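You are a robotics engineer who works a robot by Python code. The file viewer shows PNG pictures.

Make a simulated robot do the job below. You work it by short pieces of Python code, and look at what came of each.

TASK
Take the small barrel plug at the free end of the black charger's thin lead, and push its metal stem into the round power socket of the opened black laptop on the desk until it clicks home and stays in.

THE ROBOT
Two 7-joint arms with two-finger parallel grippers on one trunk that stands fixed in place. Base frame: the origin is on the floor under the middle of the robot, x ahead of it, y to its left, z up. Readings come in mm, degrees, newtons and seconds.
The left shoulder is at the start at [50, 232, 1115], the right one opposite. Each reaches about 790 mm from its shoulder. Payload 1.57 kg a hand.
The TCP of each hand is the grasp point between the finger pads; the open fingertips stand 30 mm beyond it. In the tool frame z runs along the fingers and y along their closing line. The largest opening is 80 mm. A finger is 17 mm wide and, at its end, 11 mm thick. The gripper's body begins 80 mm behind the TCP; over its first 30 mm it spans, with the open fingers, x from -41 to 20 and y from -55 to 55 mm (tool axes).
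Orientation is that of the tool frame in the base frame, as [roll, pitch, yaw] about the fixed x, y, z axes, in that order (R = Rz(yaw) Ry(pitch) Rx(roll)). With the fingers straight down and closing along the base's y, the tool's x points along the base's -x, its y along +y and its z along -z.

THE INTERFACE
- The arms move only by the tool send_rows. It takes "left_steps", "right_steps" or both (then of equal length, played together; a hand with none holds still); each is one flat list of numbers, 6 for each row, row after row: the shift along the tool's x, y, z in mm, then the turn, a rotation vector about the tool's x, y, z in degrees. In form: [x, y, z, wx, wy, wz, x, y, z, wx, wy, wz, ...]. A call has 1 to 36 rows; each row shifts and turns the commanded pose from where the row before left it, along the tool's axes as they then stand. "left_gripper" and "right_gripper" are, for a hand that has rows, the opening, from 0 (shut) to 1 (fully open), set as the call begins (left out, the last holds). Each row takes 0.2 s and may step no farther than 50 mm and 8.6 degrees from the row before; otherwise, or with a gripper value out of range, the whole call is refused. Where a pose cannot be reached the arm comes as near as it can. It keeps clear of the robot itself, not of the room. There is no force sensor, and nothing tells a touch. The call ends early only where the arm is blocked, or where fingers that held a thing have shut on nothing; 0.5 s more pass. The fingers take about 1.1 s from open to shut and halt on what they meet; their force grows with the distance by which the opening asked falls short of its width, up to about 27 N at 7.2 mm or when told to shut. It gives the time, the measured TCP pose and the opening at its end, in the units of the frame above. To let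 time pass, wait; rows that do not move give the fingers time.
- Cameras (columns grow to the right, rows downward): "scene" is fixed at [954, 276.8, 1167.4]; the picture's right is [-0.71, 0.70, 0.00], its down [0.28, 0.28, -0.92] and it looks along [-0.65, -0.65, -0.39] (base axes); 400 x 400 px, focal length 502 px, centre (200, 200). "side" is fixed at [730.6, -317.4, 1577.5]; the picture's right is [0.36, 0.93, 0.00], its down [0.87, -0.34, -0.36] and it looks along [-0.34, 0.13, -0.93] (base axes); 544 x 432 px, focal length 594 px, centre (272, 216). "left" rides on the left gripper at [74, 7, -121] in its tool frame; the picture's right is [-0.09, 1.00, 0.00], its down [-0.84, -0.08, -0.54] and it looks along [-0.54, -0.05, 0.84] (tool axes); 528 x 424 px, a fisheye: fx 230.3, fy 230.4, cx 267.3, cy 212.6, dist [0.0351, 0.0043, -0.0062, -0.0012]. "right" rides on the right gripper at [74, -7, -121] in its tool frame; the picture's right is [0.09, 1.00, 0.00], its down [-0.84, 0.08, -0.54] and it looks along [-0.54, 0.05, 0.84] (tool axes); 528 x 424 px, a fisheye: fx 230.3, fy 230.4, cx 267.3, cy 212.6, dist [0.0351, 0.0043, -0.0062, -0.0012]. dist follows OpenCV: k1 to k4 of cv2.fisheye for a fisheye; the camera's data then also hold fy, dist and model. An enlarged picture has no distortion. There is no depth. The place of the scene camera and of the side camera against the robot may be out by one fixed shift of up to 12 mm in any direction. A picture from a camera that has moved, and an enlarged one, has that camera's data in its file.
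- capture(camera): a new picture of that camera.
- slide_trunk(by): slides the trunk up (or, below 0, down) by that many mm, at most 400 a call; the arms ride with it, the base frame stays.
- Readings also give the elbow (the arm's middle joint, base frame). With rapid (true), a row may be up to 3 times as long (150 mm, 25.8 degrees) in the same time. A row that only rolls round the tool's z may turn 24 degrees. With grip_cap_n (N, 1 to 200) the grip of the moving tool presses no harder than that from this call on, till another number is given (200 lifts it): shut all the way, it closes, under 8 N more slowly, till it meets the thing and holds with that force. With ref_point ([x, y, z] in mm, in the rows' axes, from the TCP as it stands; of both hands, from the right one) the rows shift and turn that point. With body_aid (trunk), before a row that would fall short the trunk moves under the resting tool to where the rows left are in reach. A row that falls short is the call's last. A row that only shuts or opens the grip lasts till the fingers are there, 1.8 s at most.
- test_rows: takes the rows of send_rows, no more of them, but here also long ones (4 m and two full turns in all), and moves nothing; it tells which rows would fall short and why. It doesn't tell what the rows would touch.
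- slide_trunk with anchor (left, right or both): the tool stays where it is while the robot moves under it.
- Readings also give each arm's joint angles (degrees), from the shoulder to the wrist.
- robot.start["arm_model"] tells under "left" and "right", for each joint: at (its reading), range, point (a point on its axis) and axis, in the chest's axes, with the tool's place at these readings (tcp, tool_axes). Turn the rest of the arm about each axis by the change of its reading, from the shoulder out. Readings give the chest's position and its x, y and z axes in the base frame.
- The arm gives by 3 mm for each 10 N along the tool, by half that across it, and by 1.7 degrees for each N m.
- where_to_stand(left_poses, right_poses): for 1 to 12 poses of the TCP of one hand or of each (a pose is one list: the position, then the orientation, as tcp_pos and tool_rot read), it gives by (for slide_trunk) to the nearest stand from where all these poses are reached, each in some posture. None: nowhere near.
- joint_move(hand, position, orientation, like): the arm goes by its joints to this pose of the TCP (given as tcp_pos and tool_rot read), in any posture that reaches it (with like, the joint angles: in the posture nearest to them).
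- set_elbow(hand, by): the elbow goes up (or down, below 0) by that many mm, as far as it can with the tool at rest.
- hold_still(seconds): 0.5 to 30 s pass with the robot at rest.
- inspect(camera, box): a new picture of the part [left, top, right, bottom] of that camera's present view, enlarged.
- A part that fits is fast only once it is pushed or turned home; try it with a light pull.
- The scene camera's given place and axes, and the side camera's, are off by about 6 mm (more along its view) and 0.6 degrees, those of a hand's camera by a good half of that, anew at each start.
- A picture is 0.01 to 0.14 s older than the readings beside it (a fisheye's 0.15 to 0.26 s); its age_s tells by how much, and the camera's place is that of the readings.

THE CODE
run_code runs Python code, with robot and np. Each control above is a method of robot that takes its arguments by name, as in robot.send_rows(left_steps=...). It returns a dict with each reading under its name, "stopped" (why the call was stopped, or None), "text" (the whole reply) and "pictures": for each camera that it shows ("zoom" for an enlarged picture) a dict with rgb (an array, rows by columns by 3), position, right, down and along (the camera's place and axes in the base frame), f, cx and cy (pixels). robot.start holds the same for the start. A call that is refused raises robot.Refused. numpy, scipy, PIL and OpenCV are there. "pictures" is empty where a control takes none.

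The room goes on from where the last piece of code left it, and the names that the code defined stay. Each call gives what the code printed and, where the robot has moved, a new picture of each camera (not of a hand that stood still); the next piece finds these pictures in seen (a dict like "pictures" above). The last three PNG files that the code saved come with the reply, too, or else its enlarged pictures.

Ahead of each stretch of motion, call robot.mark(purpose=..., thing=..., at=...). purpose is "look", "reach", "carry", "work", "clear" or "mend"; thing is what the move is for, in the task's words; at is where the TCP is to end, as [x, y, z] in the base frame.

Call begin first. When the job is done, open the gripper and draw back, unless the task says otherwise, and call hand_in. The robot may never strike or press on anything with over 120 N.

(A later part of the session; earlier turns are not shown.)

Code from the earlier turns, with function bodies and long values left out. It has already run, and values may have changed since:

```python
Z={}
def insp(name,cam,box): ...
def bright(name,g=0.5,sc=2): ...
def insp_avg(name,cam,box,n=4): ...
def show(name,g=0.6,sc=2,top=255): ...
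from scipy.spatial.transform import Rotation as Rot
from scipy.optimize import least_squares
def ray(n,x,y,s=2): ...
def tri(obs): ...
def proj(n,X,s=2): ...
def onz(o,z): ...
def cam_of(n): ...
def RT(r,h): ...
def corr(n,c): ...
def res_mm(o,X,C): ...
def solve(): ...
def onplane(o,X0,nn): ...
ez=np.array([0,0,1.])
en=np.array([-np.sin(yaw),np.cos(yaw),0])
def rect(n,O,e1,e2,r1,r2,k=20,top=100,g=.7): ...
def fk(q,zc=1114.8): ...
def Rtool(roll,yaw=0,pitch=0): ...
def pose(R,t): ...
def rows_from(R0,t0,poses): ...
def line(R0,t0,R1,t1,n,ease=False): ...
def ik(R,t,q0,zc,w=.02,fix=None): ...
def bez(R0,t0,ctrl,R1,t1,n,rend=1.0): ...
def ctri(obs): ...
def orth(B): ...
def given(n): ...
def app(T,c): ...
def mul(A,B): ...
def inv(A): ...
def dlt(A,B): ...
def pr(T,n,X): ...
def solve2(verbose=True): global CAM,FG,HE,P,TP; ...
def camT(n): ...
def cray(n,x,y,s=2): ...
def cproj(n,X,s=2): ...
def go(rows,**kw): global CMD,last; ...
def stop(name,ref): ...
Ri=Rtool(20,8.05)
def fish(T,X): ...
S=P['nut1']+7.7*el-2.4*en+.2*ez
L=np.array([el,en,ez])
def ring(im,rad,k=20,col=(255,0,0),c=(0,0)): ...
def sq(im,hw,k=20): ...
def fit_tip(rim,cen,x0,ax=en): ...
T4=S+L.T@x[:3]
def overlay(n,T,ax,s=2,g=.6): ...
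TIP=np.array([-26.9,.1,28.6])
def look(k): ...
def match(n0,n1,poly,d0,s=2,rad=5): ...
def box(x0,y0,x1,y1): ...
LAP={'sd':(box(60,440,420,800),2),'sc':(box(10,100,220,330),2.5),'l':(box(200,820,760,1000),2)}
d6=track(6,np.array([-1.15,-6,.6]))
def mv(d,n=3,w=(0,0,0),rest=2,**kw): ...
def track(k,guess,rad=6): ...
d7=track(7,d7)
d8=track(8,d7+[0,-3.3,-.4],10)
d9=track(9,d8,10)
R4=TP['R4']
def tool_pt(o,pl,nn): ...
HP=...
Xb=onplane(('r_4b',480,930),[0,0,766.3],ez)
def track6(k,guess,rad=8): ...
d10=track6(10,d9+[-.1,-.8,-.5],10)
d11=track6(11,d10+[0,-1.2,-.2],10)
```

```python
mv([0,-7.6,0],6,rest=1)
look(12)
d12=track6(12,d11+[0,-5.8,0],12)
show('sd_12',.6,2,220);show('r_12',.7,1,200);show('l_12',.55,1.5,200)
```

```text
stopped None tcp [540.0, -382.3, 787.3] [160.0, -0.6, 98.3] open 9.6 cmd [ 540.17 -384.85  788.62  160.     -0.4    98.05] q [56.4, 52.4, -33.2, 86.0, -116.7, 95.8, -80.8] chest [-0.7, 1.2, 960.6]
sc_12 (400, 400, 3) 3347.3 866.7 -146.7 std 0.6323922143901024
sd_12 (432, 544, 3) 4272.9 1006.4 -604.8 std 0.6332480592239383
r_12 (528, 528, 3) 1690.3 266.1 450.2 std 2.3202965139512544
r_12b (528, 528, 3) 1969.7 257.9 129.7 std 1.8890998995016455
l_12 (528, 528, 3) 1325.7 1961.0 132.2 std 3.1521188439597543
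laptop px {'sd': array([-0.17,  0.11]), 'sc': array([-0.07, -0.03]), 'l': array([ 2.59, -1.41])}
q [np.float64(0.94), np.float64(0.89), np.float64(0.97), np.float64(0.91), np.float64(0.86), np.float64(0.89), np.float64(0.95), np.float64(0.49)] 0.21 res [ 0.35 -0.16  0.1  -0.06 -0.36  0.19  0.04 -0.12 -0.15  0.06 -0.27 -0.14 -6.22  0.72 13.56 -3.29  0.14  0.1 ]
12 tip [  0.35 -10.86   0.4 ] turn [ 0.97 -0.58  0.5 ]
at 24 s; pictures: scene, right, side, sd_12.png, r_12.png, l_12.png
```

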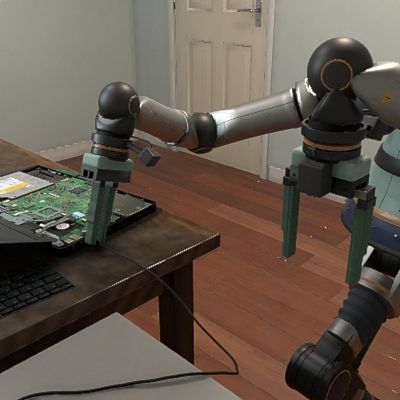

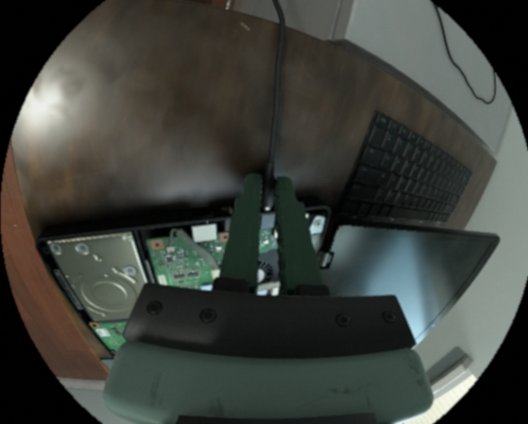

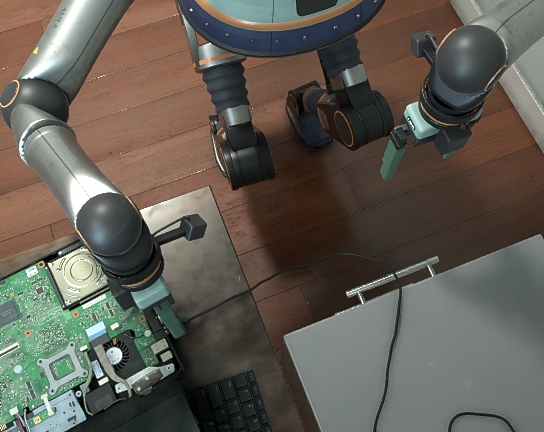

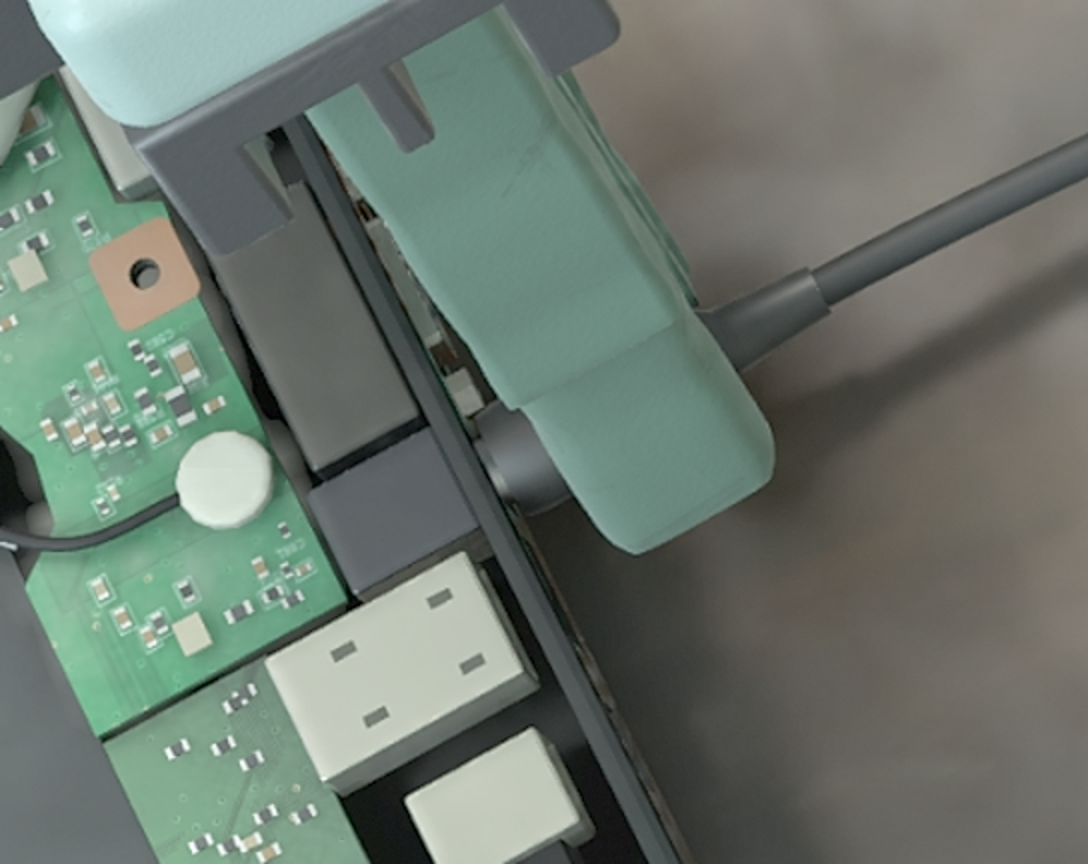

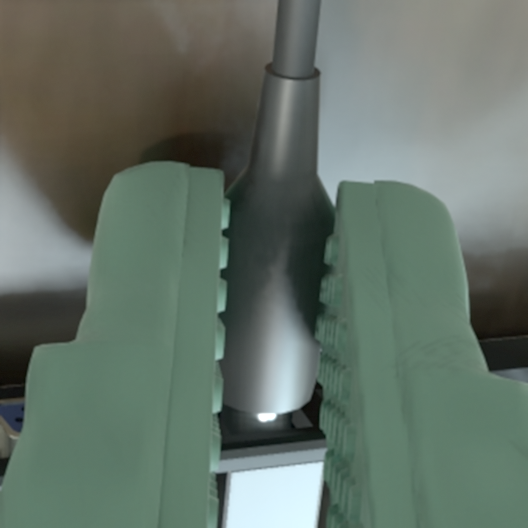

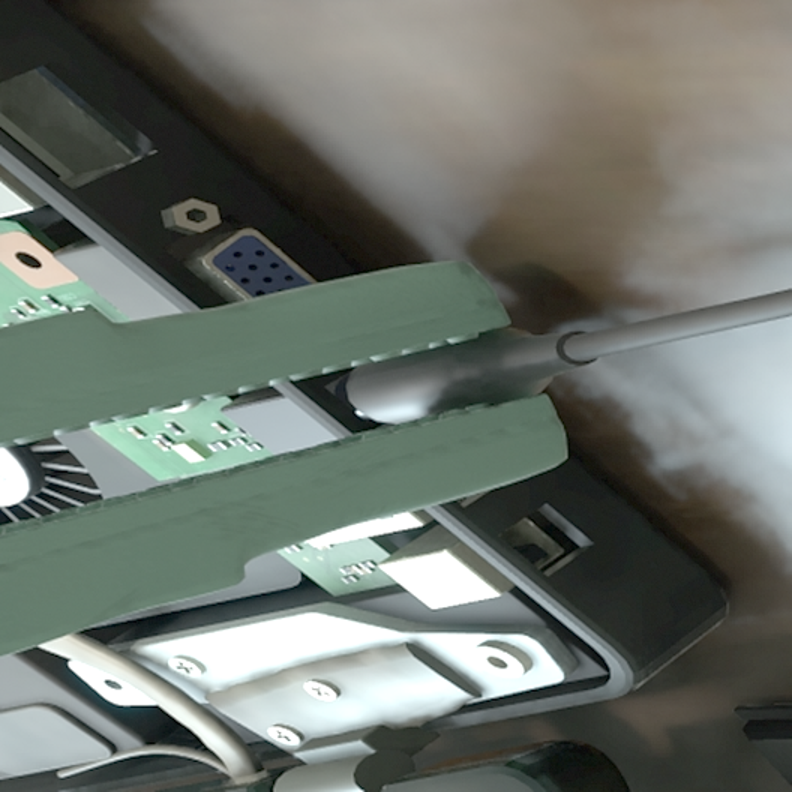

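```python
HP=HP[:7]
mv([0,-2.5,0],3,rest=1)
look(13)
d13=track6(13,d12+[0,-.7,0],12)
show('sd_13',.6,2,220);show('r_13',.7,1,200)
```

```text
stopped None tcp [541.0, -383.4, 789.3] [159.9, -0.7, 98.3] open 9.6 cmd [ 540.52 -387.32  788.62  160.     -0.4    98.05] q [56.4, 52.5, -33.2, 85.9, -116.7, 95.6, -81.1] chest [-0.6, 1.2, 960.6]
sc_13 (400, 400, 3) 3347.3 866.7 -146.7 std 0.6341359010337059
sd_13 (432, 544, 3) 4272.9 1006.4 -604.8 std 0.6330225394838566
r_13 (528, 528, 3) 1690.3 266.1 450.2 std 2.1907359195671363
r_13b (528, 528, 3) 1969.7 257.9 129.7 std 1.8779943787313245
l_13 (528, 528, 3) 1325.7 1961.0 132.2 std 2.8482567371168384
laptop px {'sd': array([-0.22,  0.17]), 'sc': array([-0.12, -0.03]), 'l': array([ 2.48, -1.08])}
q [np.float64(0.93), np.float64(0.82), np.float64(0.95), np.float64(0.87), np.float64(0.85), np.float64(0.89), np.float64(0.94)] 0.49 res [ 0.87 -0.16  0.06 -0.08 -0.1   0.29 -0.12  0.13 -0.55 -0.19 -0.23 -0.   -0.84 -0.12  0.17  1.49]
13 tip [  0.31 -12.64   0.47] turn [ 0.89 -0.17  0.41]
at 25 s; pictures: scene, side, sd_13.png, r_13.png
```

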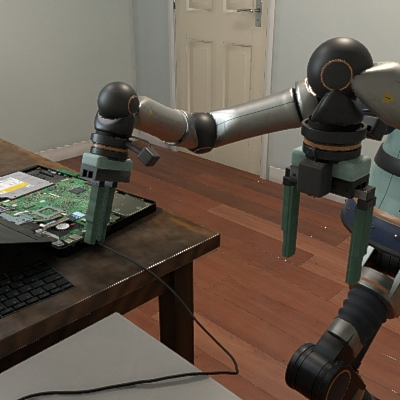

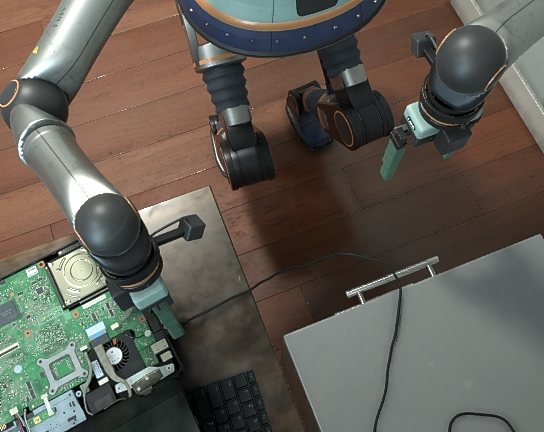

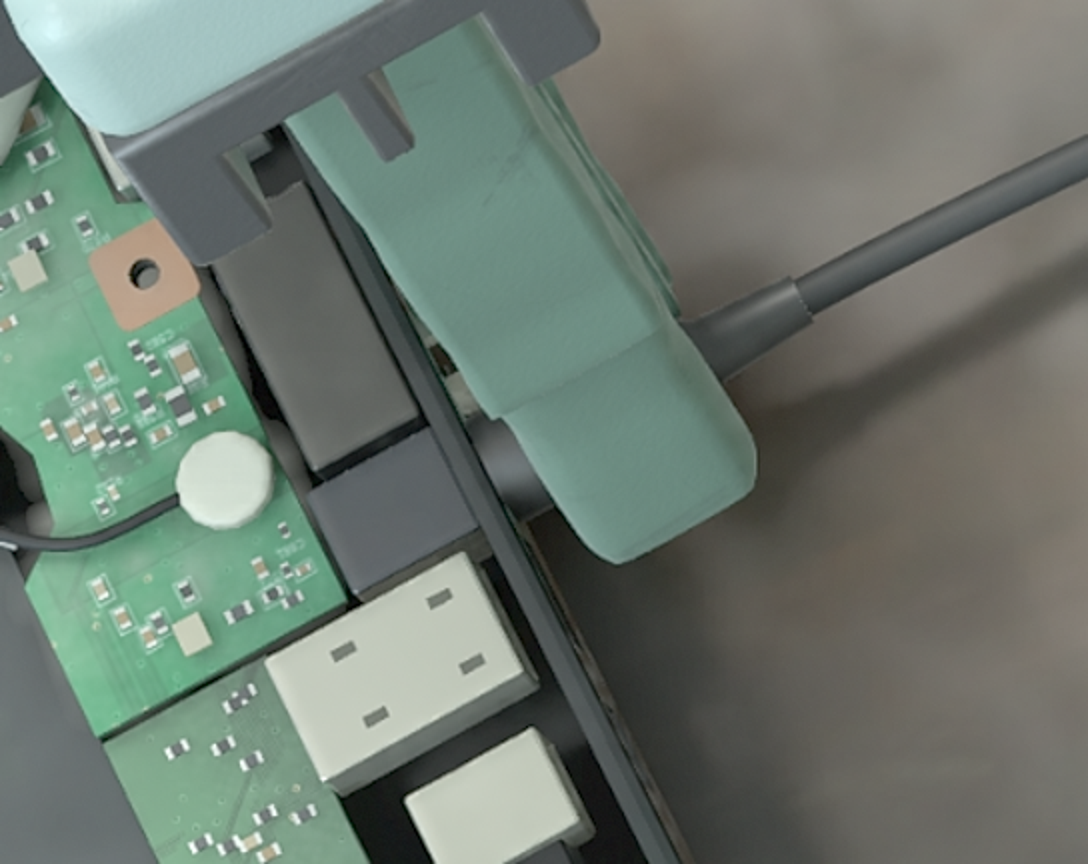

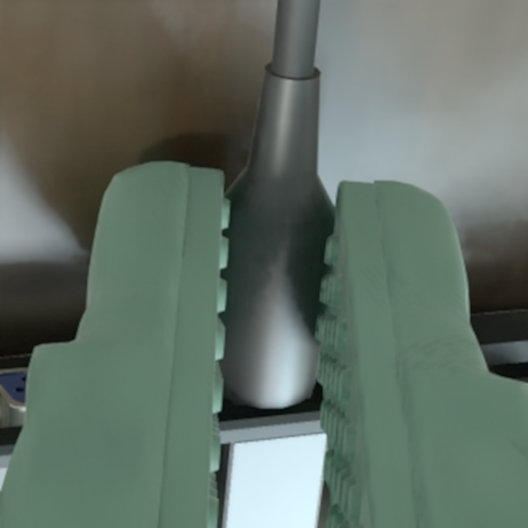

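```python
mv([0,-2,0],2,rest=2)
look(14)
d14=track6(14,d13+[0,-.4,0],12)
show('sd_14',.6,1.5,220);show('r_14',.7,1,200)
```

```text
stopped None tcp [541.0, -383.8, 789.3] [160.0, -0.9, 98.5] open 9.6 cmd [ 540.8  -389.3   788.62  160.     -0.4    98.05] q [56.4, 52.6, -33.1, 85.7, -116.4, 95.5, -81.4] chest [0.7, -0.1, 959.7]
sc_14 (400, 400, 3) 3347.3 866.7 -146.7 std 0.6328948285495494
sd_14 (432, 544, 3) 4272.9 1006.4 -604.8 std 0.6323089425015425
r_14 (528, 528, 3) 1690.3 266.1 450.2 std 4.044157658112861
r_14b (528, 528, 3) 1969.7 257.9 129.7 std 2.8730169449193252
l_14 (528, 528, 3) 1325.7 1961.0 132.2 std 3.6044784337015954
laptop px {'sd': array([-0.29,  0.26]), 'sc': array([-0.18, -0.03]), 'l': array([ 2.44, -1.38])}
q [np.float64(0.93), np.float64(0.86), np.float64(0.94), np.float64(0.87), np.float64(0.84), np.float64(0.9), np.float64(0.94)] 0.48 res [ 0.57 -0.04  0.1  -0.04 -0.1   0.06 -0.4  -0.37 -0.34  0.17 -0.32 -0.32 -0.2  -0.49  0.15  1.92]
14 tip [  0.38 -12.98   0.36] turn [ 1.13 -0.69  0.59]
at 26 s; pictures: scene, side, sd_14.png, r_14.png
```

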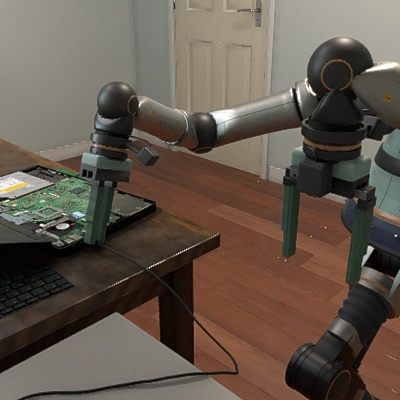

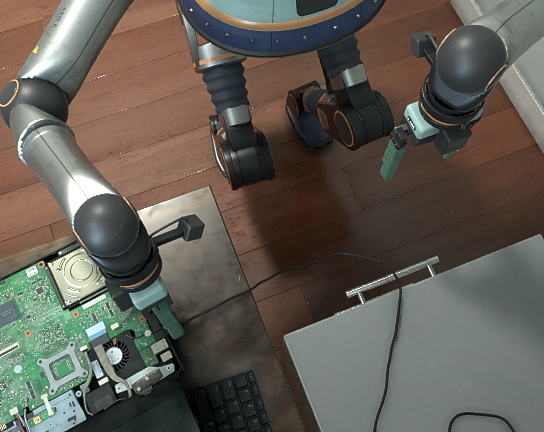

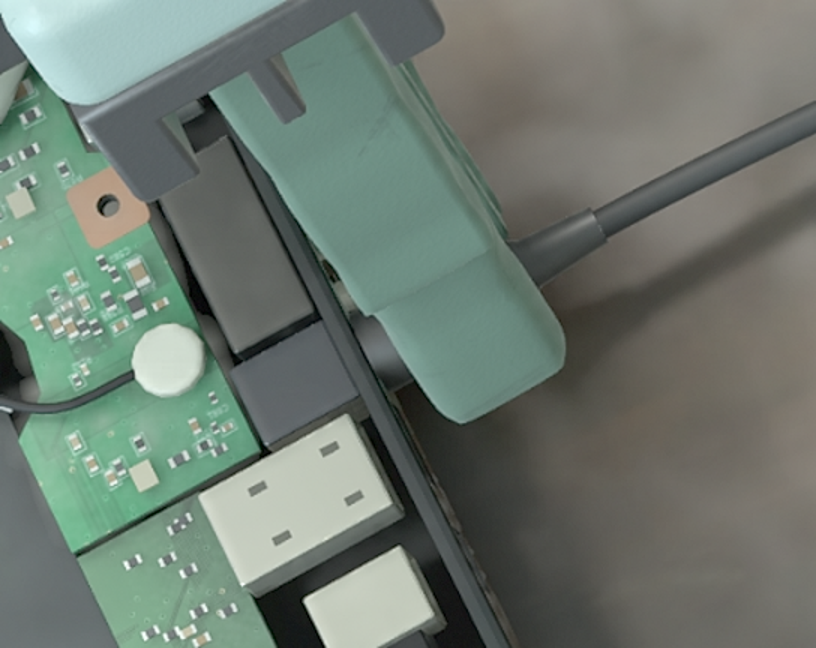

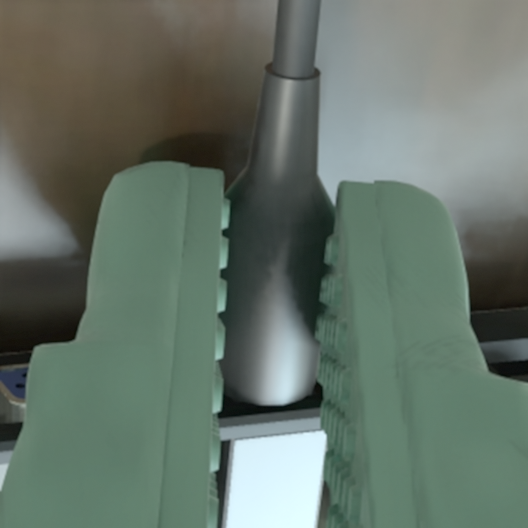

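```python
robot.mark(purpose='work',thing='barrel plug, light pull to check that it holds',at=[float(v) for v in S-12*en-Ri@TIP])
mv([0.1,7.0,0.3],4,rest=0)
look(15)
d15=track6(15,d14+[0,.6,0],12)
mv([0,2.6,0],3,rest=1)
look(16)
d16=track6(16,d15+[0,.4,0],12)
show('sd_16',.6,1.5,220);show('r_16',.7,1,200)
```

```text
stopped None tcp [541.2, -383.4, 789.1] [159.9, -0.1, 97.9] open 9.6 cmd [ 539.92 -382.36  788.92  160.     -0.4    98.05] q [56.4, 52.5, -33.4, 86.3, -117.2, 95.7, -80.5] chest [1.0, -0.6, 959.7]
sc_15 (400, 400, 3) 3347.3 866.7 -146.7 std 0.6335714026372302
sd_15 (432, 544, 3) 4272.9 1006.4 -604.8 std 0.6335056879903779
r_15 (528, 528, 3) 1690.3 266.1 450.2 std 2.18475508167789
r_15b (528, 528, 3) 1969.7 257.9 129.7 std 1.8621101141396728
l_15 (528, 528, 3) 1325.7 1961.0 132.2 std 2.954632475435181
laptop px {'sd': array([-0.33,  0.31]), 'sc': array([-0.23, -0.04]), 'l': array([ 1.38, -0.38])}
q [np.float64(0.94), np.float64(0.92), np.float64(0.96), np.float64(0.88), np.float64(0.87), np.float64(0.9), np.float64(0.95)] 0.51 res [ 0.22 -0.21  0.09 -0.02 -0.39  0.05 -0.63 -0.43 -0.19 -0.04 -0.27 -0.36  0.1  -0.23  0.1   1.29]
15 tip [  0.31 -12.98   0.48] turn [ 0.45 -0.7   0.12]
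stopped None tcp [541.1, -383.1, 788.9] [159.9, 0.2, 97.9] open 9.6 cmd [ 539.56 -379.78  788.92  160.     -0.4    98.05] q [56.5, 52.5, -33.6, 86.7, -117.6, 95.7, -80.1] chest [-0.2, -0.6, 959.8]
sc_16 (400, 400, 3) 3347.3 866.7 -146.7 std 0.6325984401673082
sd_16 (432, 544, 3) 4272.9 1006.4 -604.8 std 0.6335378595183132
r_16 (528, 528, 3) 1690.3 266.1 450.2 std 1.702694760444021
r_16b (528, 528, 3) 1969.7 257.9 129.7 std 3.2834148605958515
l_16 (528, 528, 3) 1325.7 1961.0 132.2 std 1.3977474607431213
laptop px {'sd': array([-0.31,  0.25]), 'sc': array([-0.19, -0.05]), 'l': array([0.29, 0.24])}
q [np.float64(0.94), np.float64(0.94), np.float64(0.96), np.float64(0.89), np.float64(0.86), np.float64(0.9), np.float64(0.96)] 0.54 res [ 0.22 -0.11  0.08 -0.01 -0.17  0.15 -0.66 -0.34 -0.07  0.1  -0.1  -0.22 -0.1  -0.2   0.07  1.6 ]
16 tip [  0.27 -12.88   0.51] turn [-0.01 -0.72 -0.07]
at 28 s; pictures: scene, side, sd_16.png, r_16.png
```

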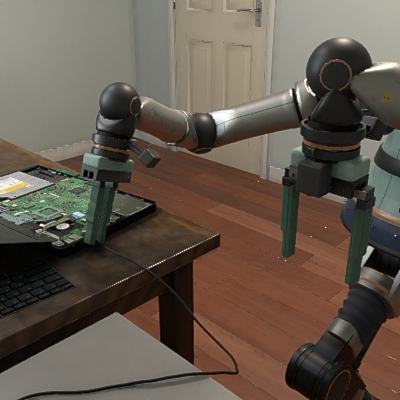

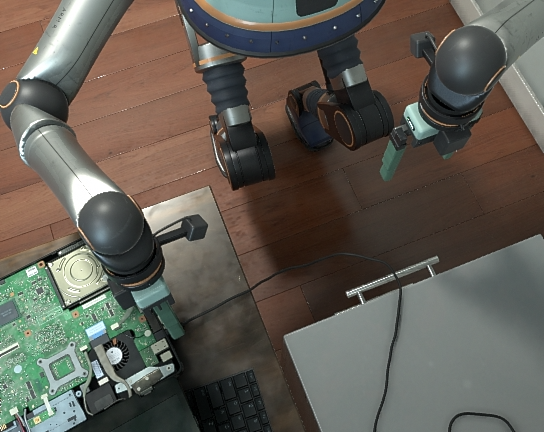

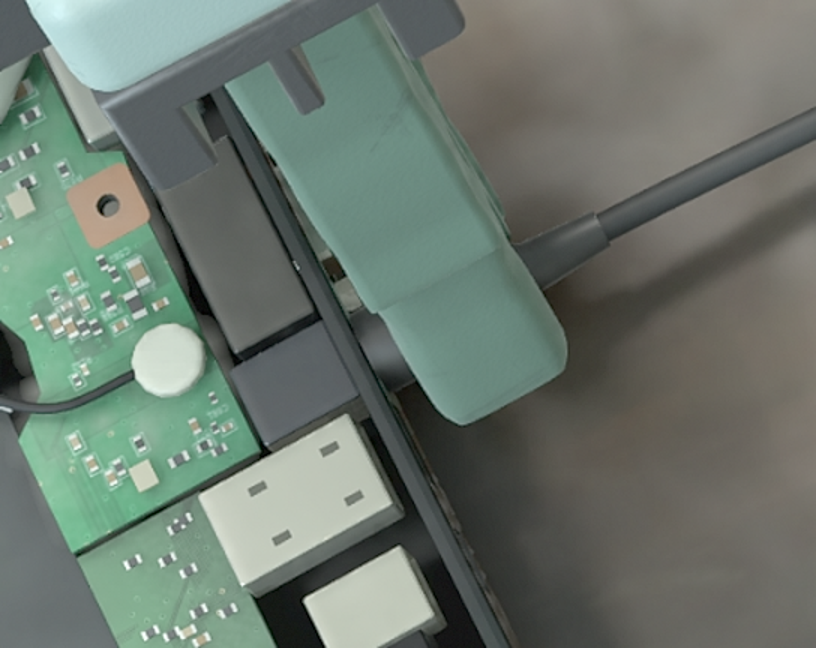

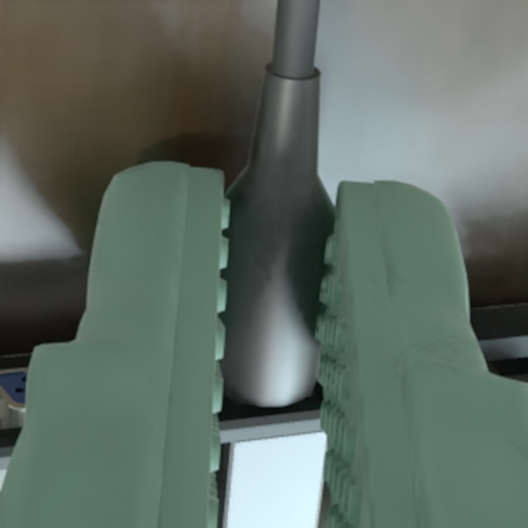

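```python
robot.mark(purpose='work',thing='barrel plug, press home in the power socket',at=[float(v) for v in S-14*en-Ri@TIP])
mv([0,-13.2,0],7,rest=1)
look(17)
d17=track6(17,d14+[0,-.7,0],12)
show('sd_17',.6,1.5,220);show('r_17',.7,1,200)
```

```text
stopped None tcp [540.3, -383.1, 789.2] [160.0, -1.2, 98.8] open 9.6 cmd [ 541.4  -392.85  788.92  160.     -0.4    98.05] q [56.6, 52.6, -33.3, 85.1, -115.8, 95.4, -82.0] chest [-1.0, 0.7, 958.6]
sc_17 (400, 400, 3) 3347.3 866.7 -146.7 std 0.6327971762029417
sd_17 (432, 544, 3) 4272.9 1006.4 -604.8 std 0.632968239620344
r_17 (528, 528, 3) 1690.3 266.1 450.2 std 2.394139998854248
r_17b (528, 528, 3) 1969.7 257.9 129.7 std 2.7618488291413006
l_17 (528, 528, 3) 1325.7 1961.0 132.2 std 2.865774476011211
laptop px {'sd': array([-0.38,  0.32]), 'sc': array([-0.24, -0.05]), 'l': array([ 3.71, -1.76])}
q [np.float64(0.91), np.float64(0.82), np.float64(0.92), np.float64(0.85), np.float64(0.79), np.float64(0.84), np.float64(0.94)] 0.47 res [ 1.21 -0.18  0.1  -0.04 -0.25  0.48 -0.04 -0.27 -0.38  0.05 -0.6  -0.67 -0.09 -0.37  0.15  2.38]
17 tip [  0.59 -13.1    0.06] turn [ 1.64 -0.56  0.8 ]
at 30 s; pictures: scene, side, sd_17.png, r_17.png
```

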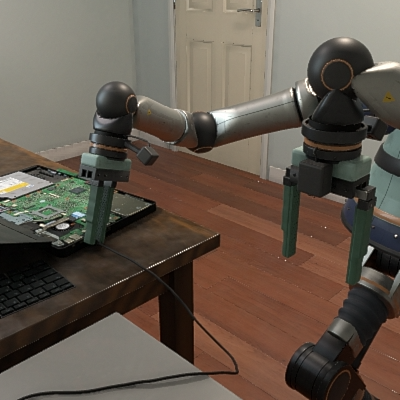

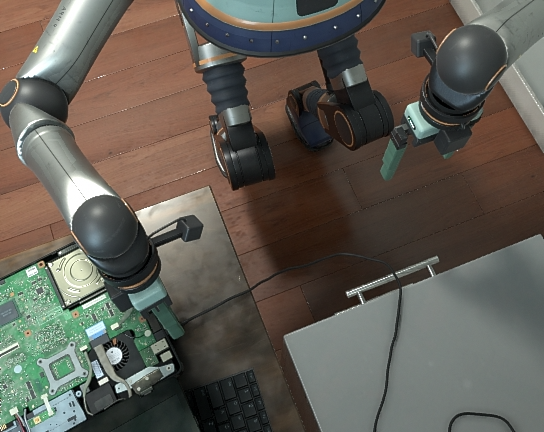

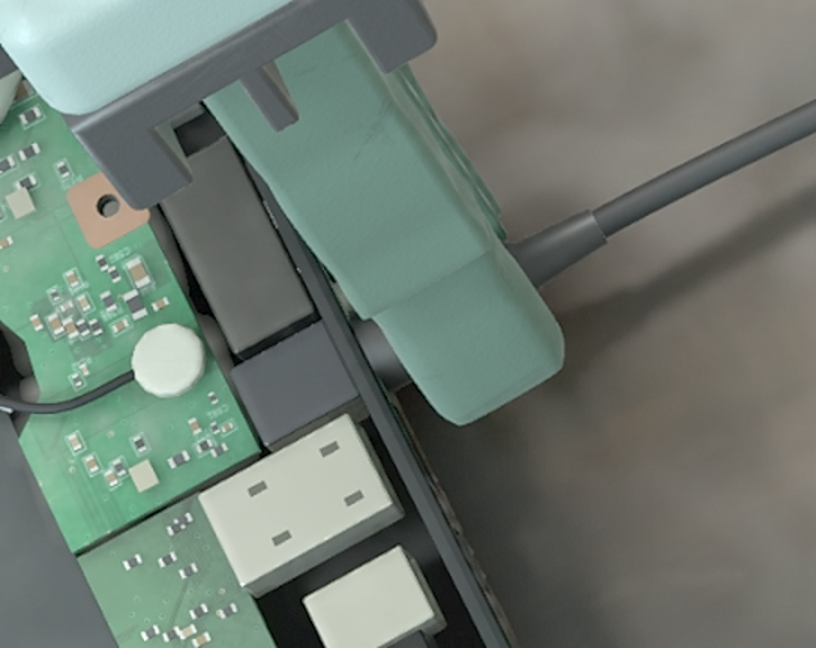

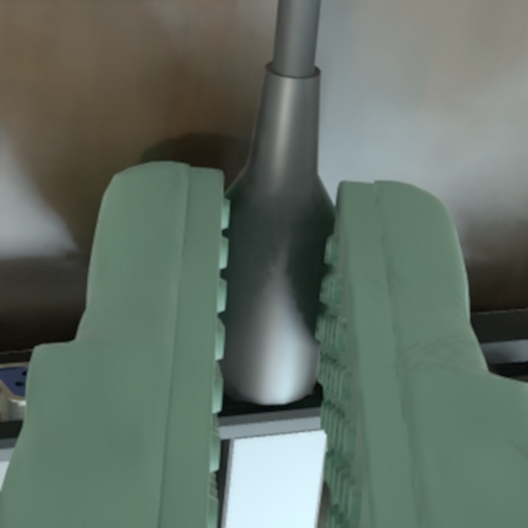

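```python
tend=S-13*en-Ri@TIP-100*Ri[:,2]+25*en
robot.mark(purpose='clear',thing='barrel plug',at=[float(v) for v in tend])
mv([0,9.2,0],4,rest=0)
go([[0]*6,[.5,0,-5,0,0,0],[2,0,-12,0,0,0],[3.5,0,-15,0,0,0]],right_gripper=.25)
go([[6,0,-20,0,0,0],[6,0,-22,0,0,0],[5,0,-18,0,0,0],[2,0,-8,0,0,0]],right_gripper=1.0)
last=robot.hold_still(seconds=1.5)
insp_avg('sd_18','side',[140,300,200,360],4);show('sd_18',.6,2,220)
insp_avg('sc_18','scene',[70,222,130,282],4);show('sc_18',.55,2.5,200)
insp_avg('l_18','left',[150,200,380,320],2);show('l_18',.8,1.5,220)
```

```text
stopped None tcp [540.2, -384.0, 789.3] [159.9, -0.4, 98.0] open 9.6 cmd [ 540.12 -383.74  788.92  160.     -0.4    98.05] q [56.6, 52.6, -33.7, 86.1, -117.0, 95.6, -80.6] chest [-0.2, 0.1, 959.5]
stopped None tcp [529.2, -378.4, 816.8] [160.0, -0.5, 97.9] open 19.7 cmd [ 528.47 -379.54  819.04  160.     -0.4    98.05] q [59.3, 53.5, -32.9, 88.8, -115.0, 99.9, -78.6] chest [-0.1, 0.0, 959.5]
stopped None tcp [503.8, -364.6, 881.5] [160.0, -0.5, 97.9] open 79.9 cmd [ 502.84 -364.43  883.07  160.     -0.4    98.05] q [71.5, 57.3, -39.8, 93.6, -106.3, 105.5, -71.9] chest [-0.0, 0.0, 959.6]
sd_18 (432, 544, 3) 4272.9 1006.4 -604.8 std 0.633296219521752
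sc_18 (400, 400, 3) 3347.3 866.7 -146.7 std 0.6330942809212766
l_18 (528, 528, 3) 453.5 270.0 153.7 std 2.8582008532292624
at 35 s; pictures: scene, right, side, sd_18.png, sc_18.png, l_18.png
```

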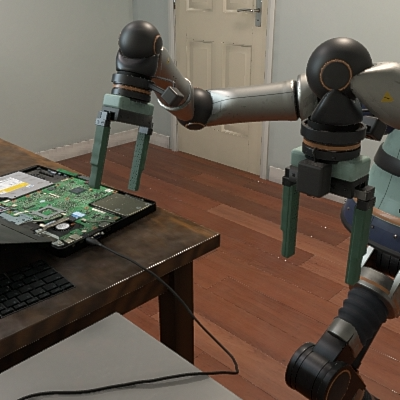

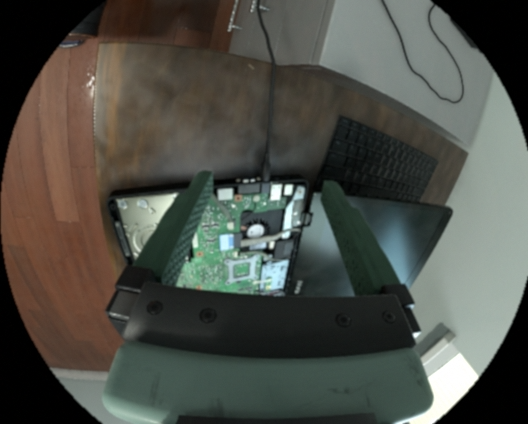

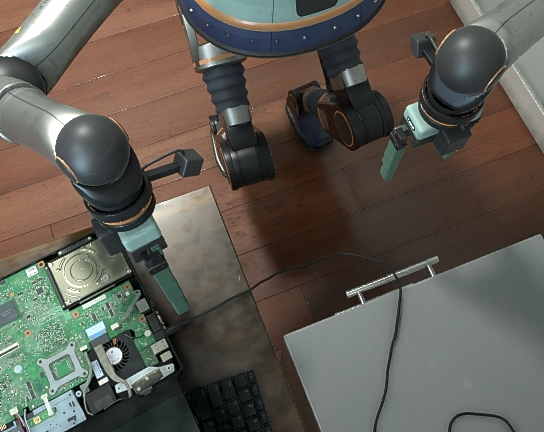

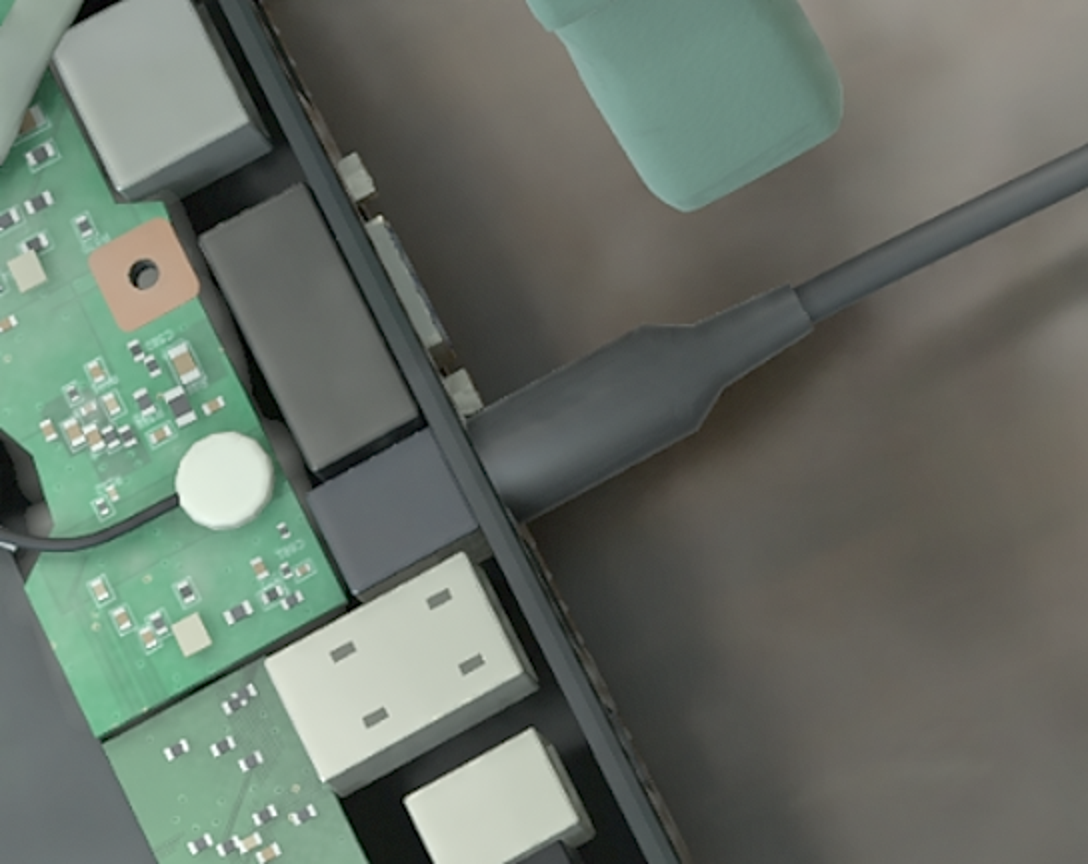

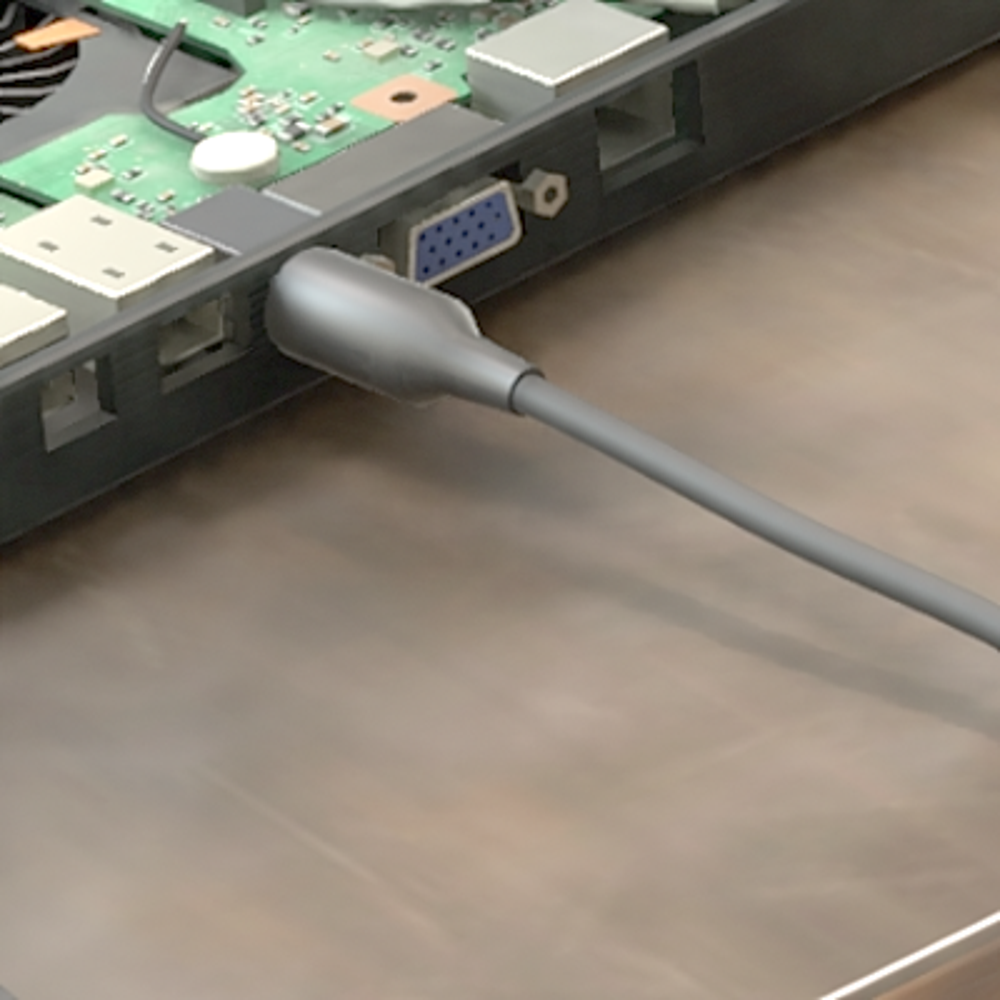

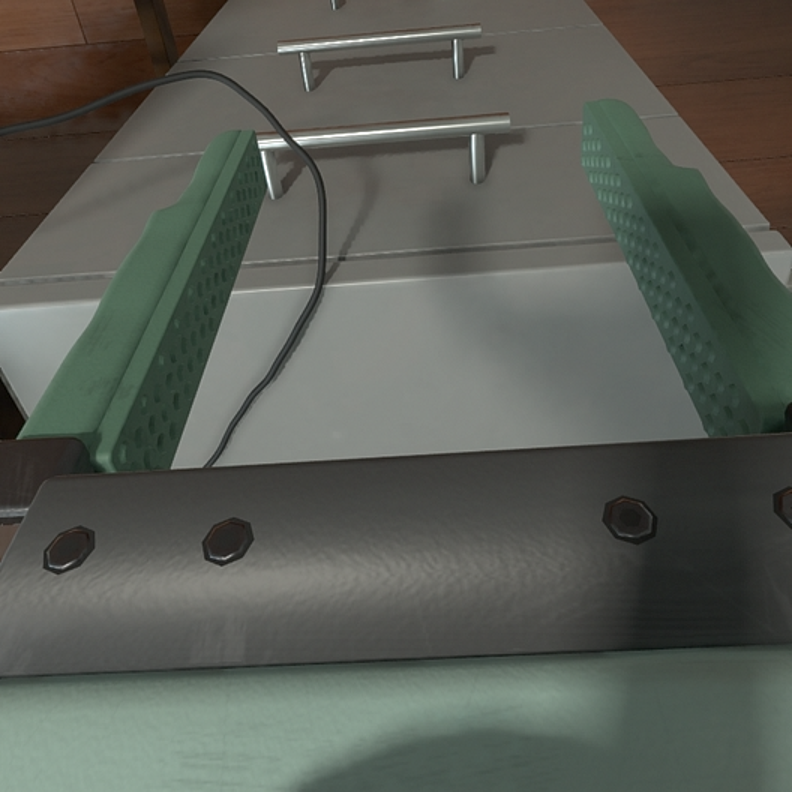

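```python
X,e=ctri([('sd_18',803,305),('sc_18',528,392,2.5)]);print('tail',L@(X-S),e,'depth',46-(X-S)@en)
Z['side1']=robot.capture(camera='side')['pictures']['side']
print('lead at charger',match('side0','side1',box(445,405,520,430),[0,0],1),'keyboard',match('side0','side1',box(190,375,265,425),[0,0],1))
```

```text
tail [ 0.54 33.22  0.08] [0.01 0.01] depth 12.775625650466246
lead at charger (array([-0.,  0.]), np.float64(0.9994220833645981)) keyboard (array([0.02, 0.  ]), np.float64(0.8726674251184702))
at 35 s; pictures: none, as the robot has not moved
```

Request:
hand_in()

```text
Handed in.
```

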